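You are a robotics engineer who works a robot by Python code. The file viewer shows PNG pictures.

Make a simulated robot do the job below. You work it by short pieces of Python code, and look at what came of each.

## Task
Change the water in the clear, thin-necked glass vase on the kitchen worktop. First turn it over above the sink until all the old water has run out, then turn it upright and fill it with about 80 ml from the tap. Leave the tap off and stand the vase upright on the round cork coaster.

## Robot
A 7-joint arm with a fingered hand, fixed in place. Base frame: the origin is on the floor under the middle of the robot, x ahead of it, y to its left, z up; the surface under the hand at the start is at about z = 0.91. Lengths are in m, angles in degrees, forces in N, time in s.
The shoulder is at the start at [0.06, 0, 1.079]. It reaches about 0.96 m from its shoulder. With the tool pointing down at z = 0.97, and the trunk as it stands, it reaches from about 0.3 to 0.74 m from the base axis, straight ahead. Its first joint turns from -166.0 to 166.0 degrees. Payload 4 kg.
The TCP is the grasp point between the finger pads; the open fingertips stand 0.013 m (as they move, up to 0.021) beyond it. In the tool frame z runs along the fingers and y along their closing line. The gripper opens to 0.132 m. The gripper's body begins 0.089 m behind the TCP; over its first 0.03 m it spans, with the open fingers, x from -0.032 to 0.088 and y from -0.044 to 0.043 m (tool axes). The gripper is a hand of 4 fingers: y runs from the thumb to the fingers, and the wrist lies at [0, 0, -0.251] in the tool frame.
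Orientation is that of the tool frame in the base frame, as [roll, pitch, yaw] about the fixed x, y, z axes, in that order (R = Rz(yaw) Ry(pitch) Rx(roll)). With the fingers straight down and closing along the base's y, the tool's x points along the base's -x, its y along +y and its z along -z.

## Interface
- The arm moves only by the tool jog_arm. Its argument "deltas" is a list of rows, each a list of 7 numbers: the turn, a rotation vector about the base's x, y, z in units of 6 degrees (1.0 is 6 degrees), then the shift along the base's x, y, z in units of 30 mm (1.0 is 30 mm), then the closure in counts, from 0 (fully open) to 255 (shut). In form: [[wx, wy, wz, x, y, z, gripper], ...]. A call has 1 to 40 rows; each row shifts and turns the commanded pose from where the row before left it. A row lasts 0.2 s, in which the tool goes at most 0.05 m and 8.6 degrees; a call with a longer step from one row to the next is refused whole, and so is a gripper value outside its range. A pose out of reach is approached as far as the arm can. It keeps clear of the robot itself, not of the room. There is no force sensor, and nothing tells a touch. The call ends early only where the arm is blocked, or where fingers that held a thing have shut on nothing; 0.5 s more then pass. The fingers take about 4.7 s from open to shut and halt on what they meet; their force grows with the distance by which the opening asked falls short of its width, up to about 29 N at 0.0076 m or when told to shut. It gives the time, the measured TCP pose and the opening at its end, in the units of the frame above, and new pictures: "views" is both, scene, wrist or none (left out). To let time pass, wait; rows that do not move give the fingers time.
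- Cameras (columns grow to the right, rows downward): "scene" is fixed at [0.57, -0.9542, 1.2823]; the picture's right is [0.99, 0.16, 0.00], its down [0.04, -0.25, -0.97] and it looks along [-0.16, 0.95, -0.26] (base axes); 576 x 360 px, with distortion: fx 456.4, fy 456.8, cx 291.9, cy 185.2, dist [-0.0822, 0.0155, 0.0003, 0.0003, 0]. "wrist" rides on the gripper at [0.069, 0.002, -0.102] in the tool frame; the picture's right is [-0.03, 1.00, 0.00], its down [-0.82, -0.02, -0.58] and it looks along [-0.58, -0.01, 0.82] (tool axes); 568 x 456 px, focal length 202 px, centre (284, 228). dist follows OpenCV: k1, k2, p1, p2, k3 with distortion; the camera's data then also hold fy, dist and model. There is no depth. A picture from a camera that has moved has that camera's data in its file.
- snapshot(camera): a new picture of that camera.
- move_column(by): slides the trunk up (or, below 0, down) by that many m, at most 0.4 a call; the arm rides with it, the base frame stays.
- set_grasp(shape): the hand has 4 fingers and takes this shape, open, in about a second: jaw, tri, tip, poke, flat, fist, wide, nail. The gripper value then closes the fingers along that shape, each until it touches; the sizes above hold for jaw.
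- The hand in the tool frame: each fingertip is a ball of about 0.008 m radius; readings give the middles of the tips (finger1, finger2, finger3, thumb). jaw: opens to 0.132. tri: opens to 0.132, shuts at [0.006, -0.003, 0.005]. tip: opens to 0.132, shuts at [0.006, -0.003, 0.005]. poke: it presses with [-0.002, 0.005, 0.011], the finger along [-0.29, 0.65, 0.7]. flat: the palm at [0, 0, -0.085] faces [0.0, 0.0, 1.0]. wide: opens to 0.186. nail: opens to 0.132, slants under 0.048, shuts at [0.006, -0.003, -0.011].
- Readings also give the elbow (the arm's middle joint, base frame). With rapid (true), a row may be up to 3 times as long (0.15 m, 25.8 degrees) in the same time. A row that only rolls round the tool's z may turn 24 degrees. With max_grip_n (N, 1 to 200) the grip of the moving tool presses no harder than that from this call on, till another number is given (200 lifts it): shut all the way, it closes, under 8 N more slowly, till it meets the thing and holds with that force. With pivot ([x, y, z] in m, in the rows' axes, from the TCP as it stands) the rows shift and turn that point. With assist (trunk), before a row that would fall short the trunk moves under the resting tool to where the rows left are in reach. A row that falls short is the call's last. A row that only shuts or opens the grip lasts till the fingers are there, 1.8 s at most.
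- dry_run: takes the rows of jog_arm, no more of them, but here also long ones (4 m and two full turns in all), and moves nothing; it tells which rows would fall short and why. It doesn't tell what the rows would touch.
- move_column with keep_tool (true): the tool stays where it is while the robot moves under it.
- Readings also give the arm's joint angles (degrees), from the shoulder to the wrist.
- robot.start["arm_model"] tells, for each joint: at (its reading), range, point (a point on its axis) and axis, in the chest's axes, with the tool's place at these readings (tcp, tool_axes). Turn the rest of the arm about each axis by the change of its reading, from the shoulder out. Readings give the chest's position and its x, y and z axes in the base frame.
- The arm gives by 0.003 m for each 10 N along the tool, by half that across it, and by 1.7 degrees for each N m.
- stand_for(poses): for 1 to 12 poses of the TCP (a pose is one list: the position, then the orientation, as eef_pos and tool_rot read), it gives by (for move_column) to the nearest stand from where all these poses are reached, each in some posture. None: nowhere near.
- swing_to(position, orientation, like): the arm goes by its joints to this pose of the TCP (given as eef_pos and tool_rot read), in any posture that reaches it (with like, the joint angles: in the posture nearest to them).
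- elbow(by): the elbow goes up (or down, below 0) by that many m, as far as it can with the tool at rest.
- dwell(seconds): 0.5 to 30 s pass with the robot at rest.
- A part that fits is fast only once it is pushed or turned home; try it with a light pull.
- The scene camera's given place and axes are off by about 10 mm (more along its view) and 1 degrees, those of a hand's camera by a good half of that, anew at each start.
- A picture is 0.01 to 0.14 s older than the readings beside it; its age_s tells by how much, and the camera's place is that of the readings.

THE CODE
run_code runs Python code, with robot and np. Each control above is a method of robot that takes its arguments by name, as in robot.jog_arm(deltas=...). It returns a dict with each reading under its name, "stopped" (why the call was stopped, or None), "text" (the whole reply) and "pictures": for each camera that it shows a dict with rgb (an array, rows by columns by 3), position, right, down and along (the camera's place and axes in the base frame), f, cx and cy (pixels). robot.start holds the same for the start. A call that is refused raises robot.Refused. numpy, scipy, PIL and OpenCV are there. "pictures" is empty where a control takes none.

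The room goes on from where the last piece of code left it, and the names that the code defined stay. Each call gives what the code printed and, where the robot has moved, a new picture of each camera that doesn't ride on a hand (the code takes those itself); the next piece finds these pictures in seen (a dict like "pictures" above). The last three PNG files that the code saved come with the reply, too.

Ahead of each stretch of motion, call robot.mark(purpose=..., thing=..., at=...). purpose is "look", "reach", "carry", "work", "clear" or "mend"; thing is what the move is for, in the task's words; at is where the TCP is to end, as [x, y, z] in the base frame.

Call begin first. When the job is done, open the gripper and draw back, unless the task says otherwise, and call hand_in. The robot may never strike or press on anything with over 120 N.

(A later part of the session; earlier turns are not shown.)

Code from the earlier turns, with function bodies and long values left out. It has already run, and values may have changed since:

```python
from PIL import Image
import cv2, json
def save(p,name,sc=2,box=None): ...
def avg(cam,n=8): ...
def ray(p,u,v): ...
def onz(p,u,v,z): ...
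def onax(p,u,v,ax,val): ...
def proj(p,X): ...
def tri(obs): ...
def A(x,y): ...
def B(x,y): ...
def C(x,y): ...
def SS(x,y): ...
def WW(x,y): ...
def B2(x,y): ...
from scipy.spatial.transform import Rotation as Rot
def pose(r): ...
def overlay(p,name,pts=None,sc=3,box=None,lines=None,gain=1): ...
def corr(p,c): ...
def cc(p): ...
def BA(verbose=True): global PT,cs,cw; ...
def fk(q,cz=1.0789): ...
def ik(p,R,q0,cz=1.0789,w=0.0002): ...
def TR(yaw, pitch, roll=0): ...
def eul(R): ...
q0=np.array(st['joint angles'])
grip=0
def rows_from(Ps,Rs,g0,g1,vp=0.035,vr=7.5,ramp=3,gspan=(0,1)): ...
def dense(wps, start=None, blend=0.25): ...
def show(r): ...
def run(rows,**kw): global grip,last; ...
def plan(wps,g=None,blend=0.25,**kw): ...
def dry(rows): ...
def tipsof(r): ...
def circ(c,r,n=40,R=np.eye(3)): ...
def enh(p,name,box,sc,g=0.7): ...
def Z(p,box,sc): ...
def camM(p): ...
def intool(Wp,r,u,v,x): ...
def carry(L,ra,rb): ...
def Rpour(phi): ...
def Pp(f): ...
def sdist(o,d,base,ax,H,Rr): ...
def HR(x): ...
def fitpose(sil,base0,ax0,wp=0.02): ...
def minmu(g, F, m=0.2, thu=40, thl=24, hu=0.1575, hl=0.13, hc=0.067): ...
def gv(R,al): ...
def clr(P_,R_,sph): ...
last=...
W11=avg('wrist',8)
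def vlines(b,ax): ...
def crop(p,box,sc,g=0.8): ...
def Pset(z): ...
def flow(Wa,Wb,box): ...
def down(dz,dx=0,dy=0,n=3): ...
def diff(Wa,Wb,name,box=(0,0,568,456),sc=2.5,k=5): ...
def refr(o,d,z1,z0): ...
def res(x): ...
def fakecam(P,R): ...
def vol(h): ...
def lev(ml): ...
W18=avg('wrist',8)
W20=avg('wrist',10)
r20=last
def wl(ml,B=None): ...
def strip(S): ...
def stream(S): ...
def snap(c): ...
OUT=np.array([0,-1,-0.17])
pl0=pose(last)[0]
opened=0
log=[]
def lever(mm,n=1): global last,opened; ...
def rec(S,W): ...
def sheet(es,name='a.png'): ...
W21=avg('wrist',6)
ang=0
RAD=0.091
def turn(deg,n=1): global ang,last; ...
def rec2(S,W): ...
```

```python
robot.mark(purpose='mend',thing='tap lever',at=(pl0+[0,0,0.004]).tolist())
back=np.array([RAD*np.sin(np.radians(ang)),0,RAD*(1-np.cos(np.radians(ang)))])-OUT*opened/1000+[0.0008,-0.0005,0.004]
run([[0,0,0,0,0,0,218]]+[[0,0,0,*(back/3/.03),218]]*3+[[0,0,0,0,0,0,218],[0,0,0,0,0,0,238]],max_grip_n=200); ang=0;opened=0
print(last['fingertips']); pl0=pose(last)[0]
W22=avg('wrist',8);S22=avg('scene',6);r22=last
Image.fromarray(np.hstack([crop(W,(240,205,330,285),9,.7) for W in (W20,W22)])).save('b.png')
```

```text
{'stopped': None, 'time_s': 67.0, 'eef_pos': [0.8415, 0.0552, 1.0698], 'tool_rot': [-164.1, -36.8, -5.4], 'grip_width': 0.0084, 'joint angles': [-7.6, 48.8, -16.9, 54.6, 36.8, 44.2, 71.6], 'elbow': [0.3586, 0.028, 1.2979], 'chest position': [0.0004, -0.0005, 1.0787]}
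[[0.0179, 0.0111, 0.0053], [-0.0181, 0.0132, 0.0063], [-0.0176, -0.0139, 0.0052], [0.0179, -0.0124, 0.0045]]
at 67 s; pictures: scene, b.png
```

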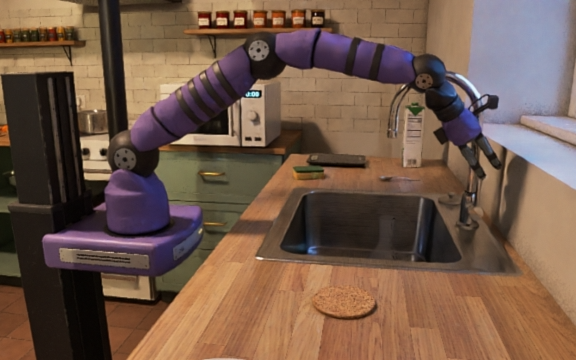

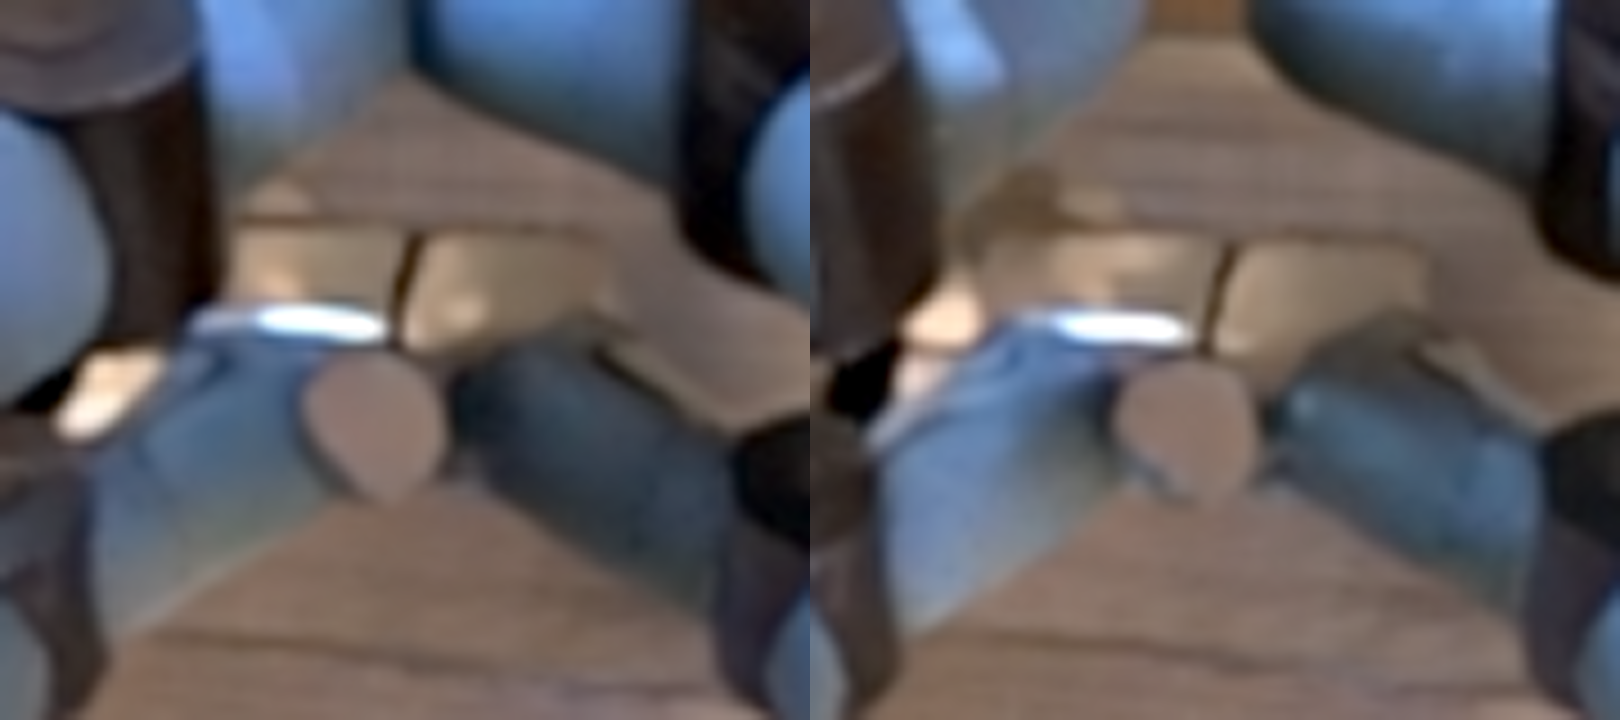

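```python
ref=strip(S22)
def lever(mm,n=1):
    global last,opened
    last=robot.jog_arm(deltas=[[0,0,0,*(OUT*mm/1000/n/.03),grip]]*n,views='both'); opened+=mm; rec(last['pictures']['scene'],last['pictures']['wrist'])
def rec(S,W):
    e=dict(t=last['time_s'],cmd=opened,y=(pl0[1]-last['eef_pos'][1])*1000,s=stream(S),S=S,W=W,f=last['fingertips'][2][1]); log.append(e)
    print(e['t'],e['cmd'],round(e['y'],1),np.round(e['s'],1),last['fingertips'][1:3],'col',flow(W22,W,(40,20,200,120)),last['stopped'])
robot.mark(purpose='work',thing='open the tap',at=(pl0+OUT*0.012).tolist())
for i in range(8):
    lever(4 if i==0 else 1.5,2 if i==0 else 1); e=log[-1]
    if e['s'][0]>max(4,3*e['s'][1]) or e['cmd']-e['y']>7 or e['f']<-0.019 or last['stopped']: break
sheet(log[-4:])
Image.fromarray(np.hstack([crop(W,(235,205,325,285),6,.7) for W in (W22,log[-3]['W'],log[-1]['W'])])).save('b.png')
```

```text
67.9 4 3.0 [1.3 0.9] [[-0.0185, 0.0115, 0.005], [-0.0178, -0.0144, 0.0059]] col [-6.05 -1.16] None
68.6 5.5 1.7 [2.3 0.6] [[-0.0179, 0.0128, 0.0049], [-0.0178, -0.0144, 0.0059]] col [-8.08 -0.96] None
69.3 7.0 3.9 [1.8 0.7] [[-0.0179, 0.0128, 0.0049], [-0.0178, -0.0144, 0.0059]] col [-7.61 -0.  ] None
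70.0 8.5 4.4 [1.3 0.6] [[-0.0179, 0.0128, 0.0049], [-0.0178, -0.0144, 0.0059]] col [-7.96 -0.08] None
70.7 10.0 4.4 [1.2 0.9] [[-0.0179, 0.0128, 0.0049], [-0.0178, -0.0144, 0.0059]] col [-8.43 -0.79] None
71.4 11.5 4.3 [1.7 0.9] [[-0.0179, 0.0128, 0.0049], [-0.0178, -0.0144, 0.0059]] col [-8.29 -0.57] None
at 71 s; pictures: scene, a.png, b.png
```

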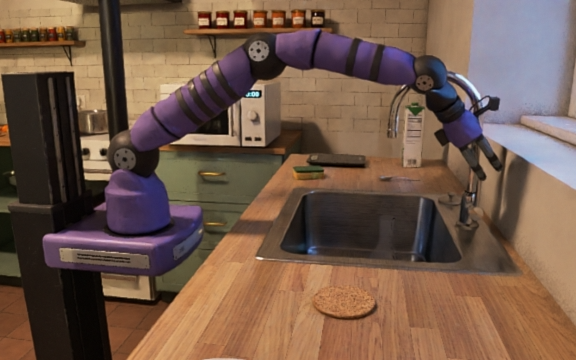

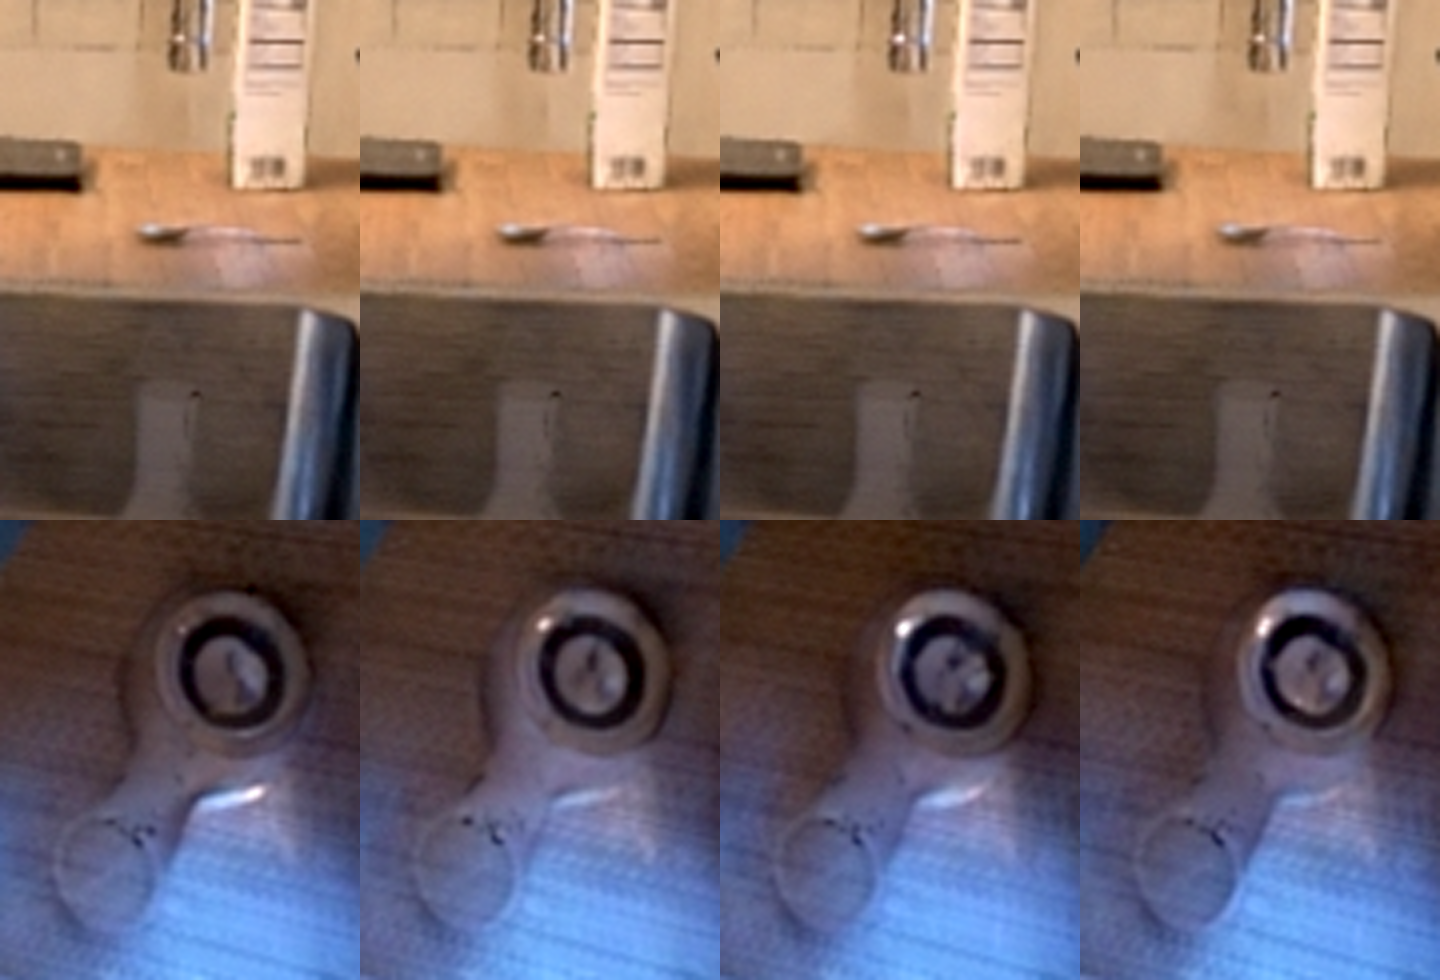

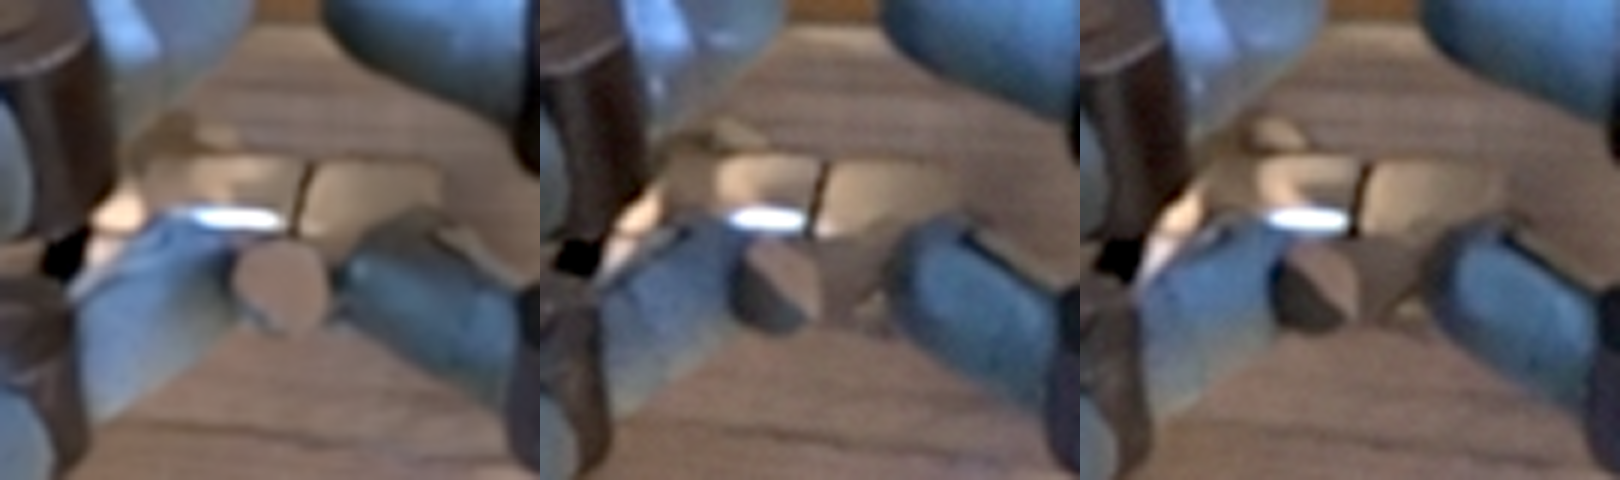

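```python
show(r22);show(last); print(last['chest axes'],r22['chest axes'])
pa,Ra=pose(r22);pb,Rb=pose(last); fa=fk(np.array(r22['joint angles']));fb=fk(np.array(last['joint angles']))
print('meas',pb-pa,np.degrees(Rot.from_matrix(Ra.T@Rb).as_rotvec()),'fk',fb[0]-fa[0],np.degrees(Rot.from_matrix(fa[1].T@fb[1]).as_rotvec()))
def jac(q):
    f=fk(q); J=[]
    for i in range(7):
        d=np.array(q,float);d[i]+=.01;g=fk(d);J.append(np.r_[g[0]-f[0],Rot.from_matrix(g[1]@f[1].T).as_rotvec()]/np.radians(.01))
    return np.array(J).T
print(jac(q0)[:3].round(2));print(jac(np.array(last['joint angles']))[:3].round(2))
qc,e=ik(fa[0]+OUT*.0115,fa[1],np.array(r22['joint angles']));print(qc-np.array(last['joint angles']))
W23=avg('wrist',6);S23=avg('scene',6)
Image.fromarray(np.hstack([crop(W,(225,195,315,285),9,.7) for W in (W22,W23)])).save('b.png'); diff(W22,W23,'a.png',k=3)
Image.fromarray(np.hstack([crop(W18,(275,190,320,235),18,.7),crop(W11,(418,30,463,75),18,.8)])).save('c.png')
```

```text
{'stopped': None, 'time_s': 67.0, 'eef_pos': [0.8415, 0.0552, 1.0698], 'tool_rot': [-164.1, -36.8, -5.4], 'grip_width': 0.0084, 'joint angles': [-7.6, 48.8, -16.9, 54.6, 36.8, 44.2, 71.6], 'elbow': [0.3586, 0.028, 1.2979], 'chest position': [0.0004, -0.0005, 1.0787]}
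{'stopped': None, 'time_s': 71.4, 'eef_pos': [0.8422, 0.0509, 1.0669], 'tool_rot': [-163.6, -36.7, -5.8], 'grip_width': 0.0091, 'joint angles': [-6.6, 48.9, -16.2, 54.6, 37.4, 44.3, 70.7], 'elbow': [0.364, 0.0211, 1.2962], 'chest position': [0.0001, 0.0016, 1.0789]}
[[1.0, -0.0001, -0.0001], [0.0001, 1.0, -0.001], [0.0001, 0.001, 1.0]] [[1.0, -0.0002, -0.0001], [0.0002, 1.0, 0.0], [0.0001, 0.0, 1.0]]
meas [ 0.0007 -0.0043 -0.0029] [ 0.2607 -0.0069  0.3357] fk [ 0.0005 -0.0055 -0.0012] [0.5006 0.0379 0.287 ]
[[-0.31  0.1   0.3  -0.1   0.21 -0.14 -0.  ]
 [-0.21 -0.17  0.21  0.14  0.14  0.21 -0.  ]
 [-0.   -0.38  0.   -0.32 -0.   -0.    0.  ]]
[[ 0.05 -0.01 -0.03 -0.22  0.03 -0.2   0.  ]
 [-0.78 -0.    0.52 -0.08  0.16  0.1   0.  ]
 [ 0.   -0.78 -0.03 -0.47  0.07 -0.12  0.  ]]
[ 0.2353 -0.0741 -0.2207  0.2053 -0.1787 -0.025  -0.4246]
at 71 s; pictures: b.png, a.png, c.png
```

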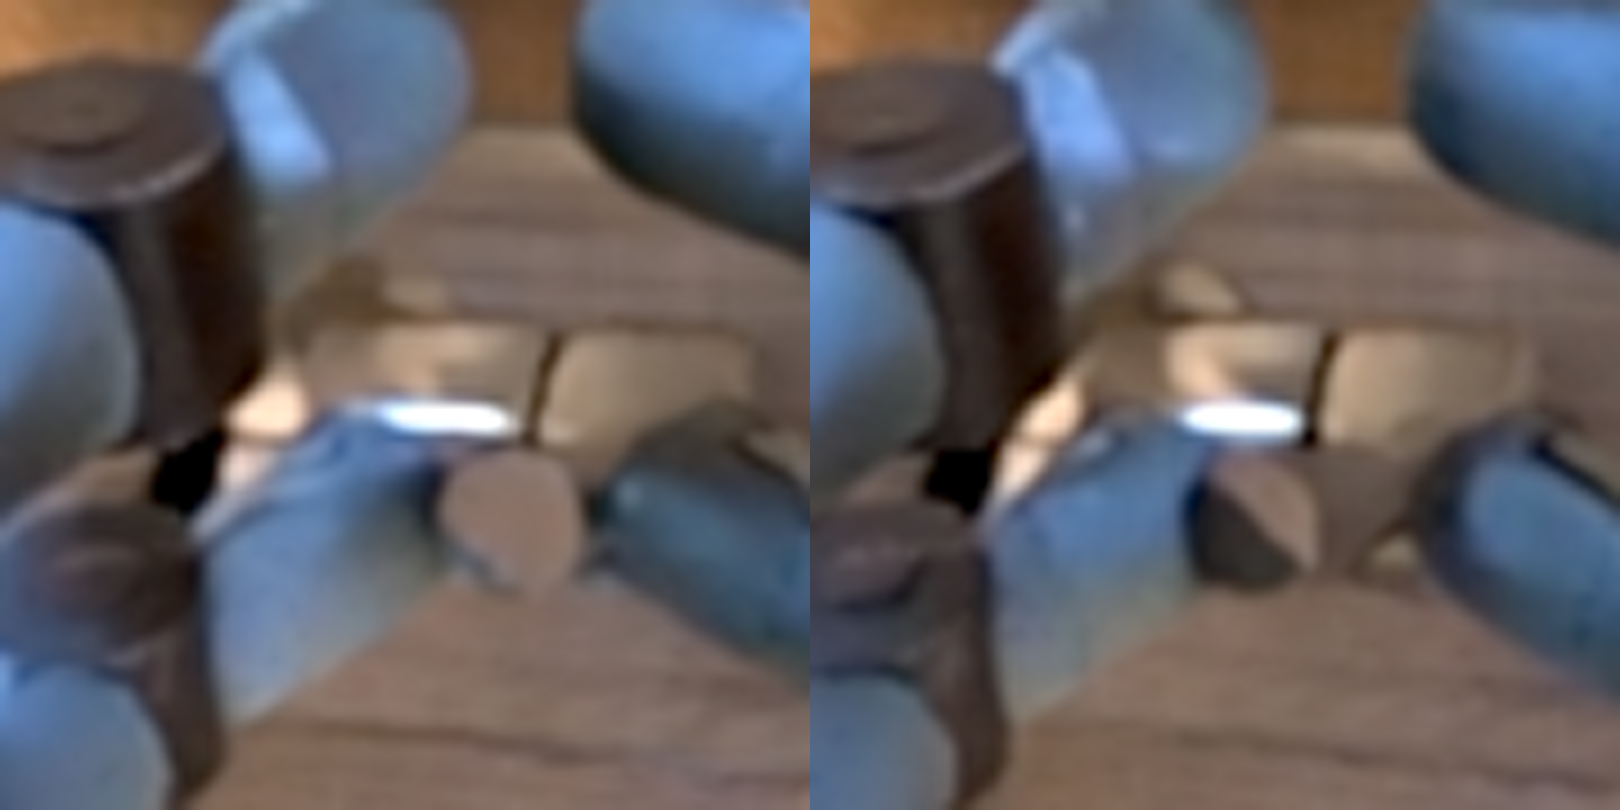

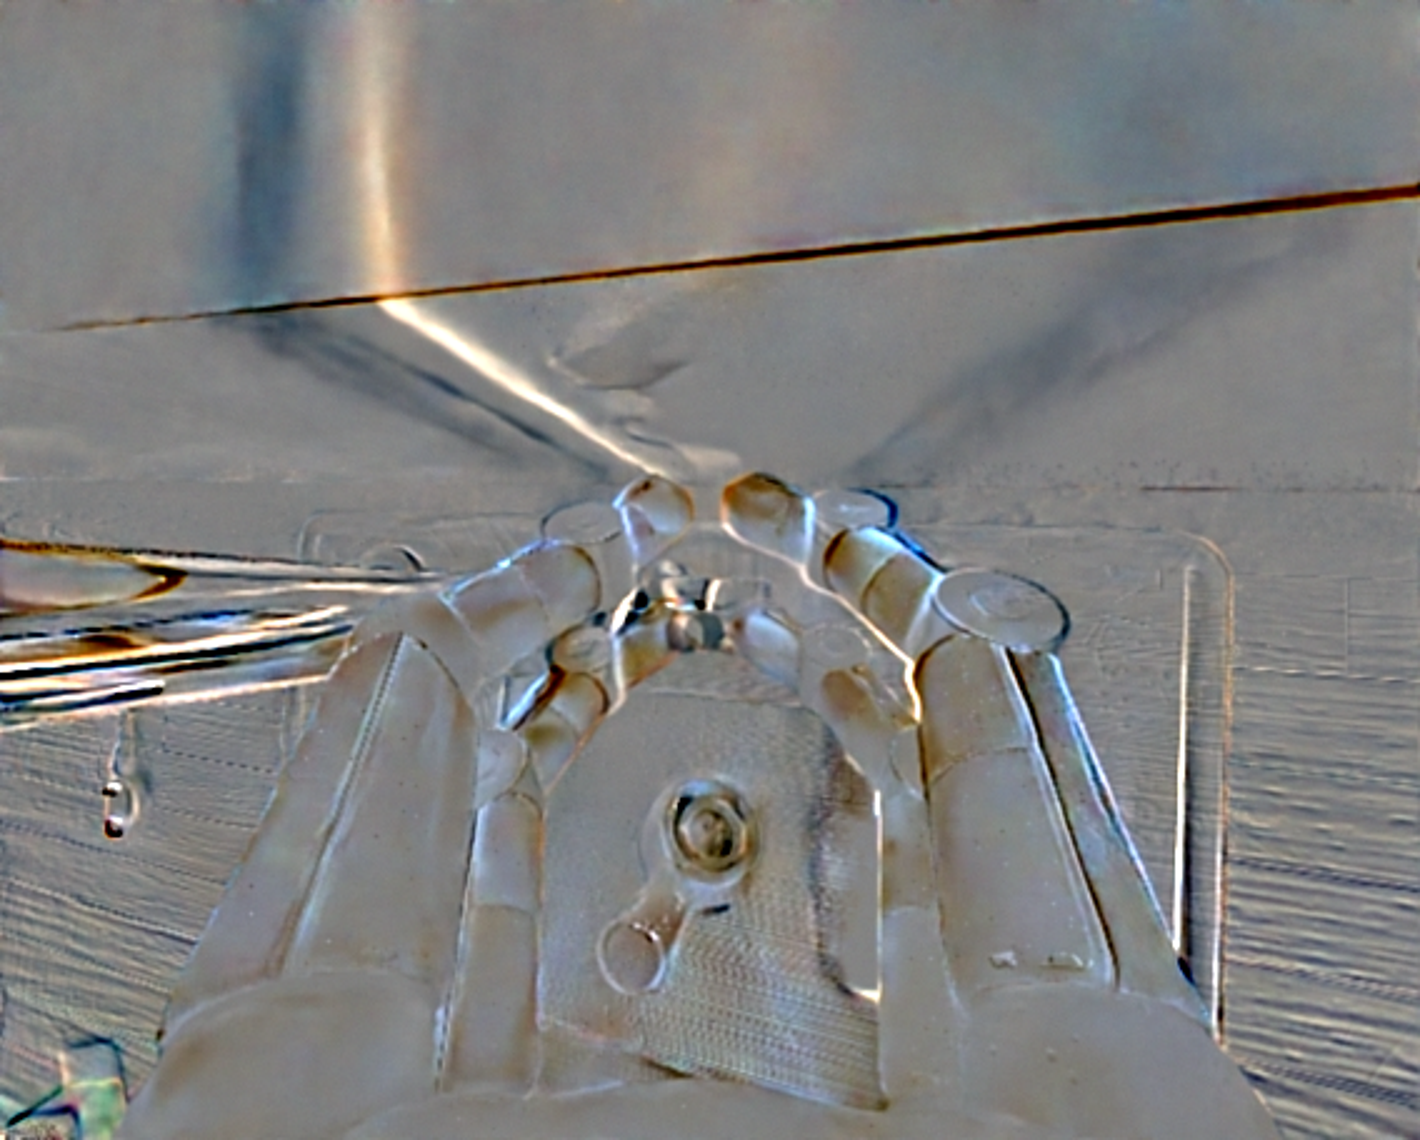

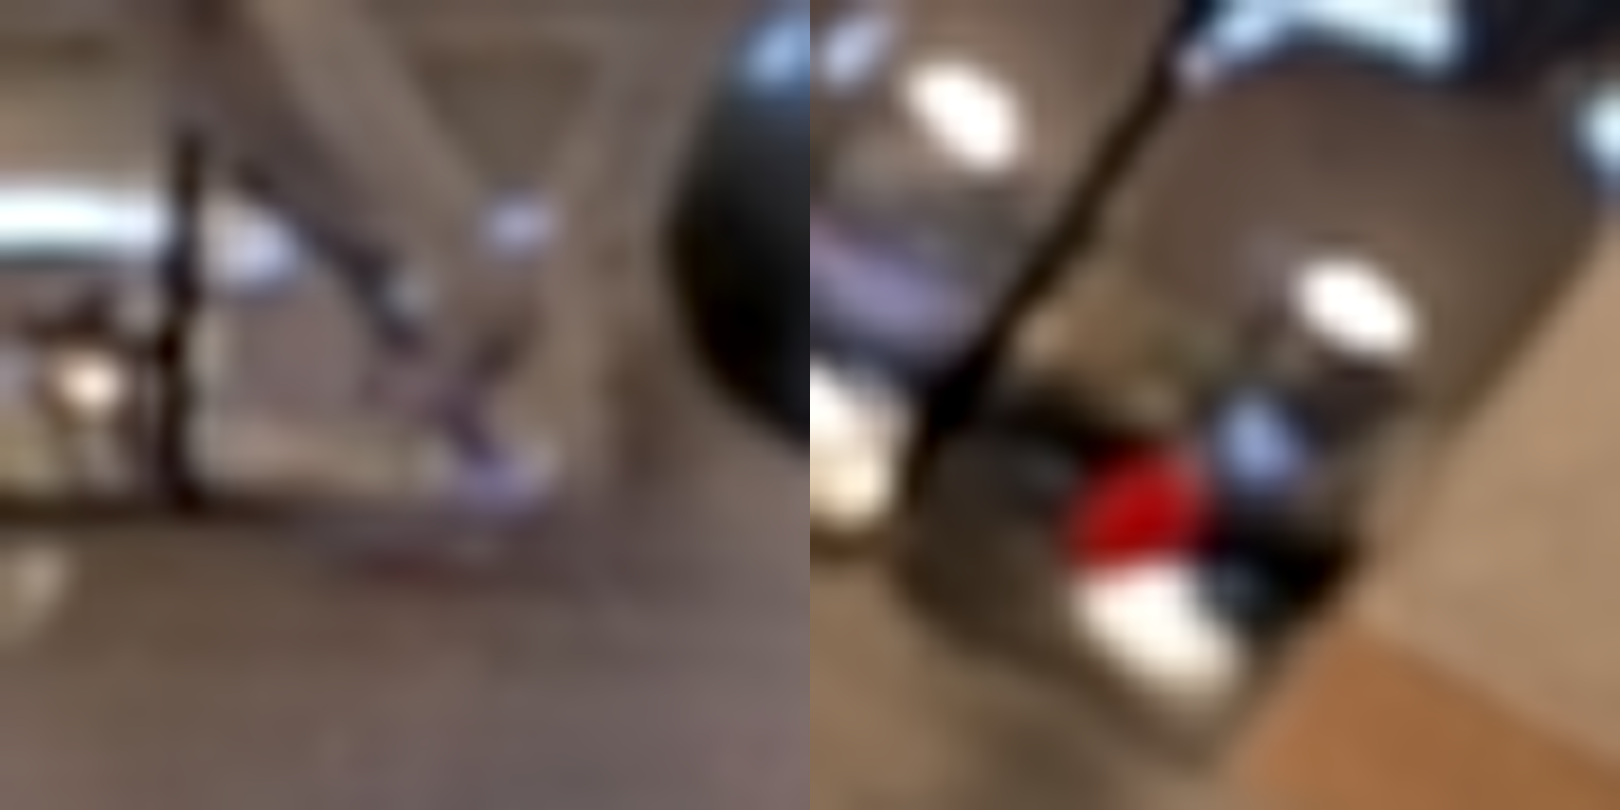

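```python
for i in range(4):
    lever(1.5); e=log[-1]
    if e['s'][0]>max(4,3*e['s'][1]) or e['cmd']-e['y']>12 or e['f']<-0.019 or last['stopped']: break
sheet(log[-4:])
Image.fromarray(np.hstack([crop(W,(235,205,325,285),6,.7) for W in (W23,log[-2]['W'],log[-1]['W'])])).save('b.png'); show(last)
```

```text
71.8 13.0 4.3 [2. 1.] [[-0.0179, 0.0128, 0.0049], [-0.0178, -0.0144, 0.0059]] col [-8.08 -0.66] None
72.5 14.5 4.9 [1.1 0.9] [[-0.0179, 0.0128, 0.0049], [-0.0177, -0.0158, 0.0058]] col [-9.71 -1.42] None
72.9 16.0 4.8 [1.1 0.8] [[-0.0179, 0.0128, 0.0049], [-0.0171, -0.0153, 0.006]] col [-9.4  -0.78] None
73.5 17.5 5.0 [1.  0.7] [[-0.0179, 0.0128, 0.0049], [-0.0177, -0.0161, 0.0059]] col [-9.81 -0.53] None
{'stopped': None, 'time_s': 73.5, 'eef_pos': [0.8424, 0.0502, 1.0665], 'tool_rot': [-163.1, -36.6, -5.9], 'grip_width': 0.0093, 'joint angles': [-6.2, 49.1, -15.8, 54.5, 37.7, 44.4, 70.3], 'elbow': [0.3619, 0.022, 1.2931], 'chest position': [-0.0011, 0.0014, 1.0788]}
at 73 s; pictures: scene, a.png, b.png
```

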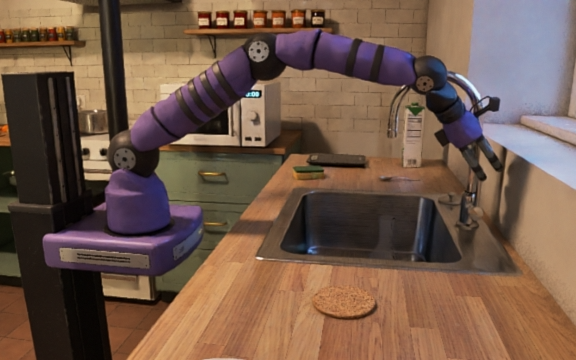

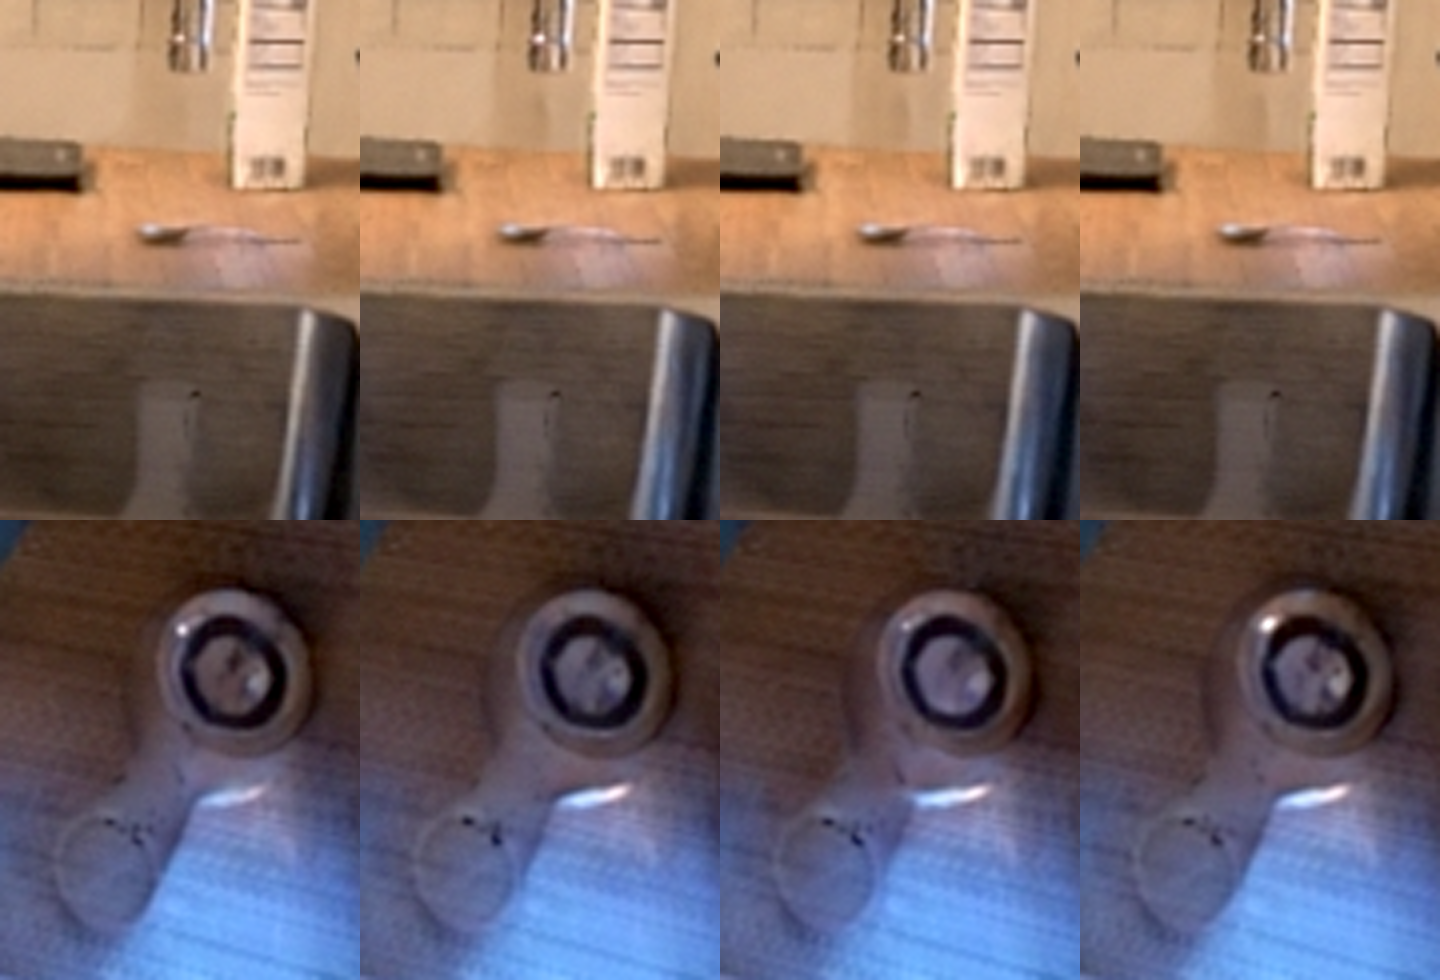

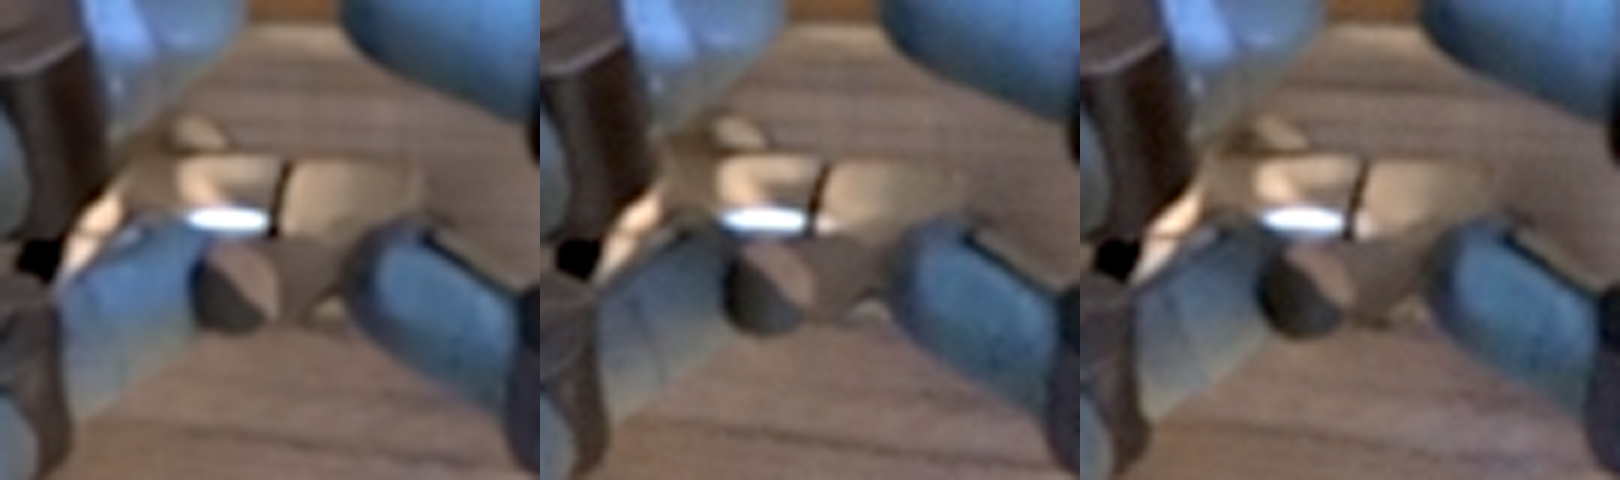

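```python
sh=np.array([-0.0142,0.0017,-0.0187])
robot.mark(purpose='mend',thing='tap lever',at=(pl0+sh).tolist())
un=-OUT*opened/1000
run([[0,0,0,*(un/3/.03),grip]]*2+[[0,0,0,*(un/3/.03),220]]+[[0,0,0,*(sh*w_/.03),220] for w_ in (.1,.25,.3,.25,.1)]+[[0,0,0,0,0,0,220],[0,0,0,0,0,0,255]]); opened=0;ang=0
print(last['fingertips'],tipsof(last)); pl0=pose(last)[0]
W24=avg('wrist',8);S24=avg('scene',6);r24=last
Image.fromarray(np.hstack([crop(W,(240,180,330,285),9,.7) for W in (W22,W24)])).save('b.png');overlay(cc(S24),'a.png',tipsof(last),8,(420,110,530,250),gain=1.3)
```

```text
{'stopped': None, 'time_s': 76.8, 'eef_pos': [0.8276, 0.0577, 1.0509], 'tool_rot': [-164.4, -36.7, -5.5], 'grip_width': 0.0, 'joint angles': [-8.0, 46.5, -15.3, 62.1, 37.7, 39.2, 68.6], 'elbow': [0.3525, 0.0311, 1.3016], 'chest position': [-0.0003, -0.0011, 1.0784]}
[[0.0177, 0.0062, 0.0052], [-0.0185, 0.0086, 0.0057], [-0.0176, -0.0015, 0.0047], [0.0181, -0.0051, 0.0052]] [[0.8453 0.0514 1.0561]
 [0.8168 0.052  1.0336]
 [0.8163 0.0615 1.0371]
 [0.8448 0.0624 1.0588]]
at 77 s; pictures: scene, b.png, a.png
```

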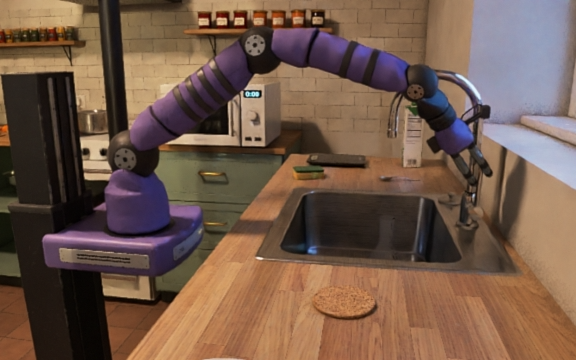

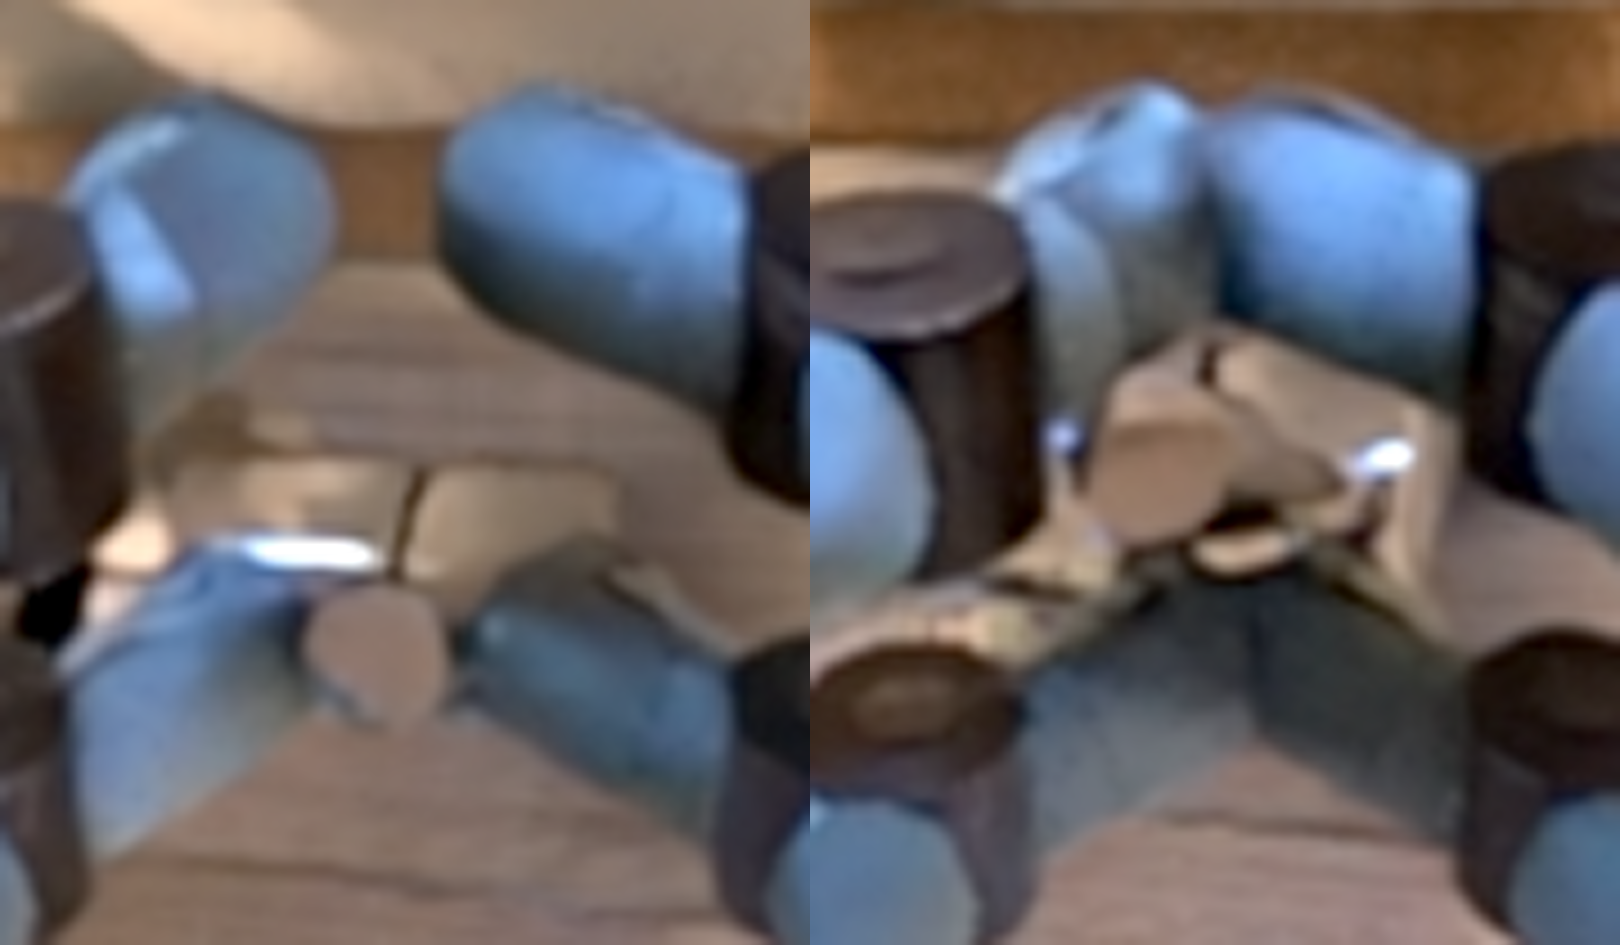

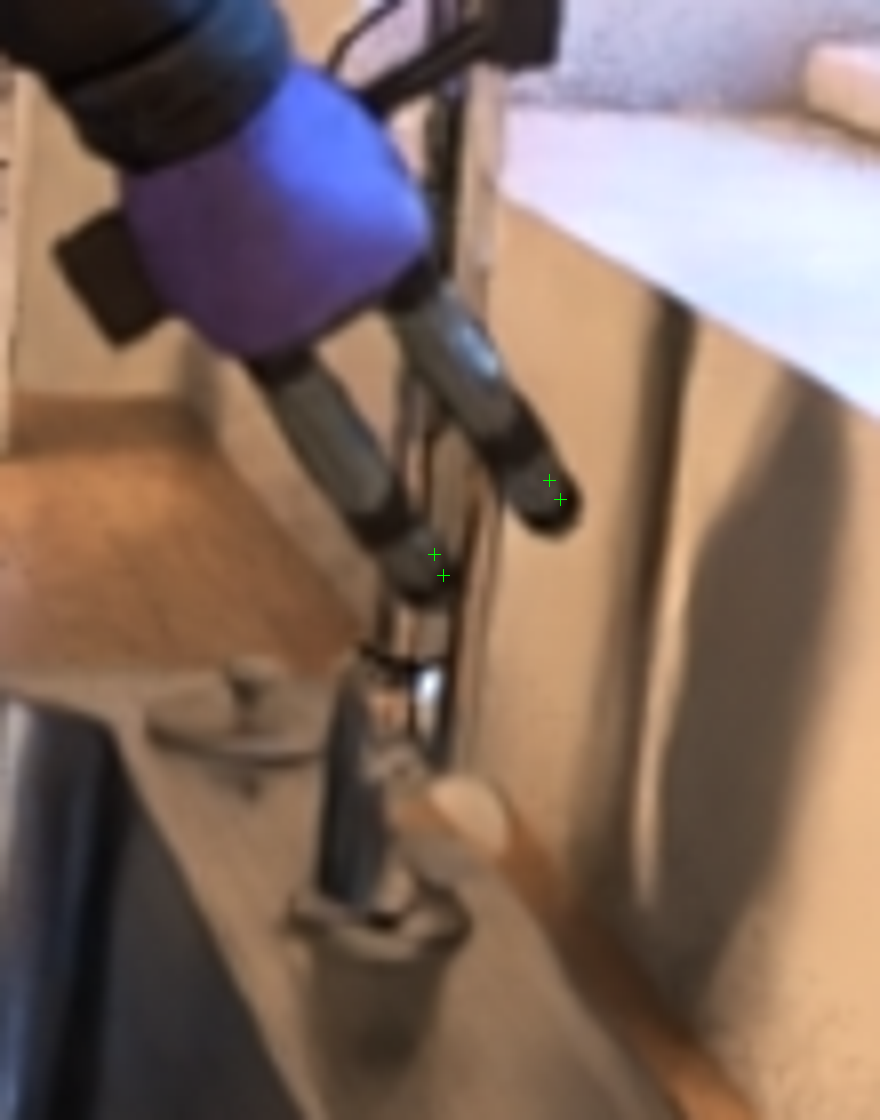

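```python
ref=strip(S24); pulled=0
def zof(mm): x=max(mm-7,0)/1000; return np.sqrt(.098**2-x*x)-.098
def pullrows(mm,n):
    return [[0,0,0,-mm/1000/n/.03,0,(zof(pulled+mm*(k+1)/n)-zof(pulled+mm*k/n))/.03,255] for k in range(n)]
def pull(mm,n=1):
    global last,pulled
    last=robot.jog_arm(deltas=pullrows(mm,n),views='both'); pulled+=mm; rec3(last['pictures']['scene'],last['pictures']['wrist'])
def rec3(S,W):
    e=dict(t=last['time_s'],cmd=pulled,y=(pl0[0]-last['eef_pos'][0])*1000,s=stream(S),S=S,W=W); log.append(e)
    print(e['t'],e['cmd'],round(e['y'],1),np.round(e['s'],1),last['fingertips'][0],last['fingertips'][3],last['stopped'])
robot.mark(purpose='work',thing='open the tap',at=(pl0+[-0.018,0,-0.001]).tolist())
for i in range(8):
    pull(7 if i==0 else 2,2 if i==0 else 1); e=log[-1]
    if e['s'][0]>max(4,3*e['s'][1]) or e['cmd']-e['y']>4 or last['stopped']: break
sheet(log[-4:])
Image.fromarray(np.hstack([crop(W,(240,175,330,285),6,.7) for W in (W24,log[-3]['W'],log[-1]['W'])])).save('b.png'); show(last)
```

```text
77.7 7 7.1 [3.1 0.6] [0.0185, 0.0056, 0.0039] [0.0187, -0.0039, 0.0056] None
78.5 9 8.3 [5.9 0.7] [0.0185, 0.0056, 0.0039] [0.0187, -0.0039, 0.0056] None
{'stopped': None, 'time_s': 78.5, 'eef_pos': [0.8193, 0.0593, 1.0496], 'tool_rot': [-164.2, -36.8, -5.3], 'grip_width': 0.0, 'joint angles': [-8.0, 44.9, -14.6, 65.2, 38.1, 37.7, 67.3], 'elbow': [0.3465, 0.034, 1.3162], 'chest position': [0.0, -0.0008, 1.0784]}
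at 79 s; pictures: scene, a.png, b.png
```

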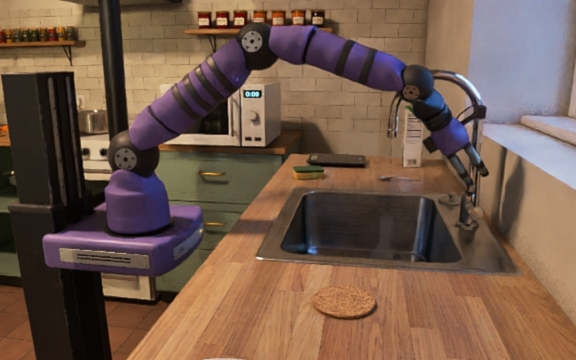

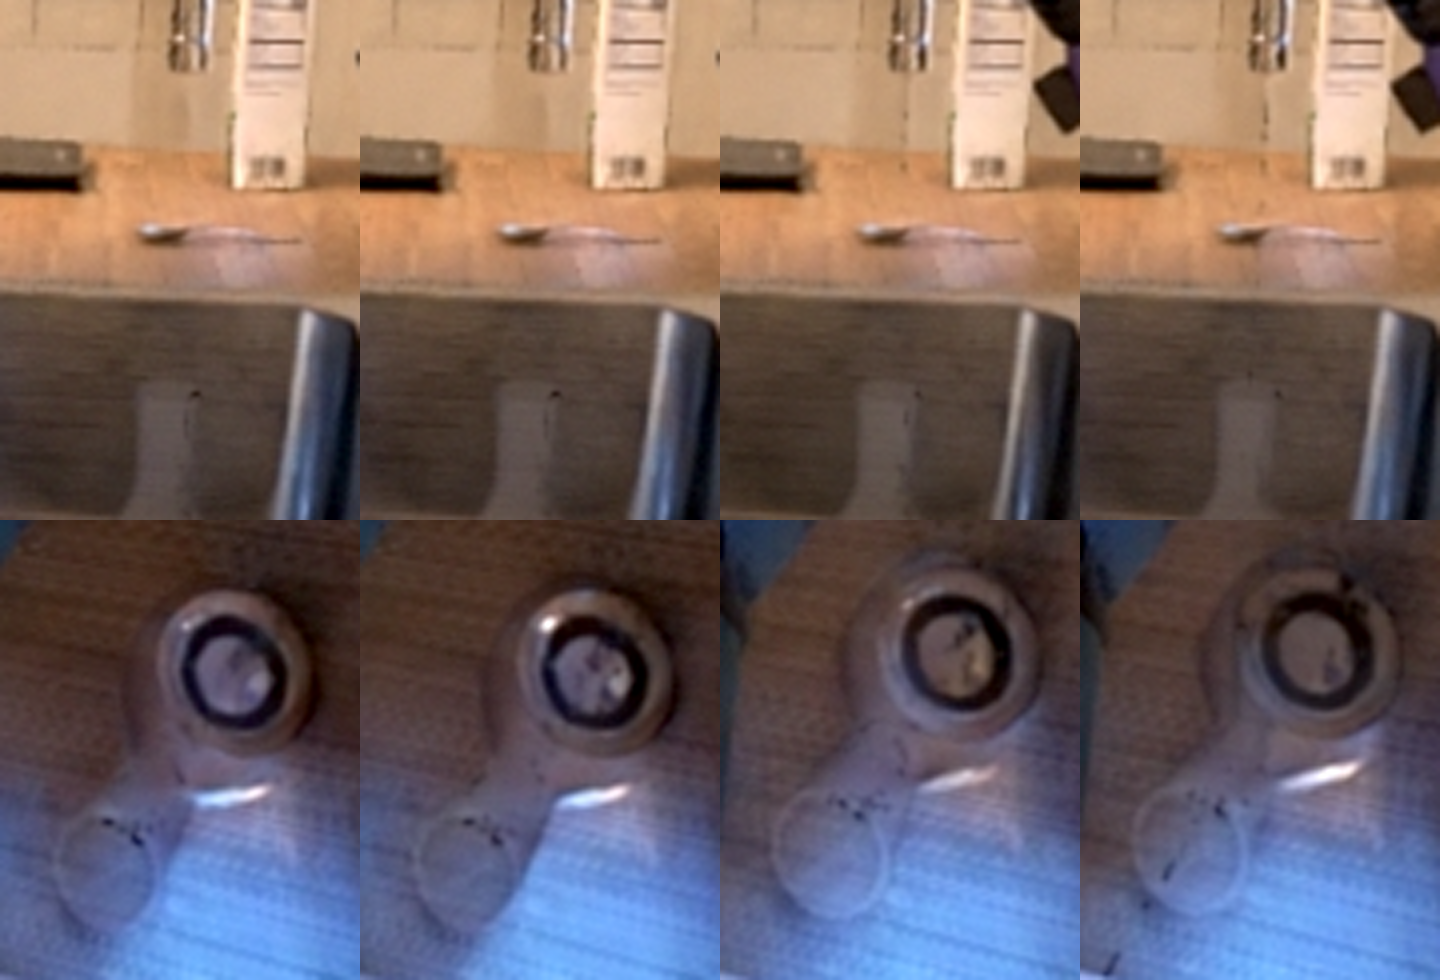

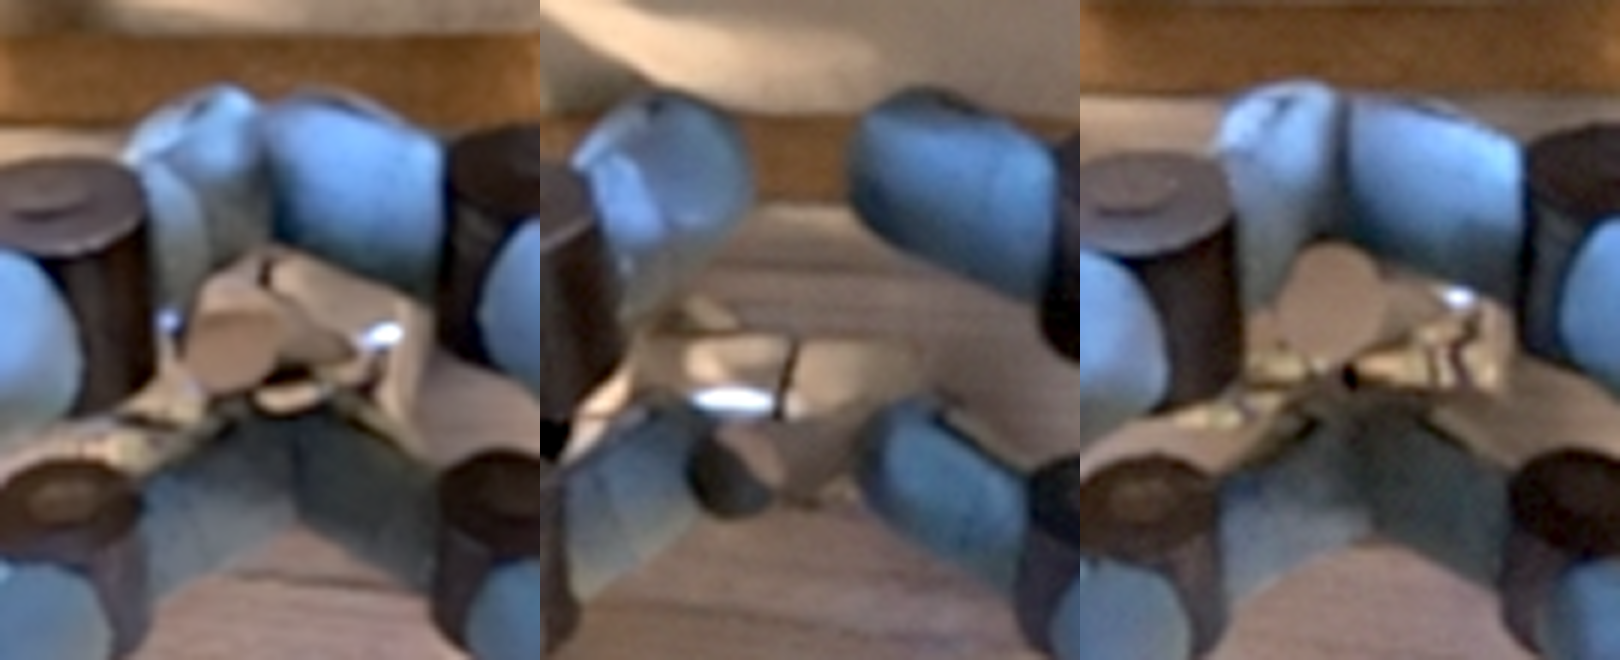

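```python
last=robot.dwell(seconds=0.5); W=avg('wrist',2); S=snap('scene'); rec3(S,W)
def lvl(W,name,mls=(20,50,80),box=(235,288,320,373),sc=9):
    a=crop(W,box,sc,.7); b_=a.copy()
    for ml,col in zip(mls,[(0,255,0),(255,255,0),(0,255,255),(255,0,255)]):
        for q in (proj(cc(W),wl(ml))+.5-np.array(box[:2]))*sc: cv2.circle(b_,(int(q[0]),int(q[1])),1,col,-1)
    Image.fromarray(np.hstack([a,b_])).save(name)
lvl(W,'a.png'); Image.fromarray(np.hstack([crop(W,(205,335,295,445),7),crop(S,(345,125,435,235),7)])).save('b.png')
```

```text
81.8 9 7.5 [7.8 0.8] [0.0185, 0.0056, 0.0039] [0.019, -0.0026, 0.0042] None
at 82 s; pictures: scene, a.png, b.png
```

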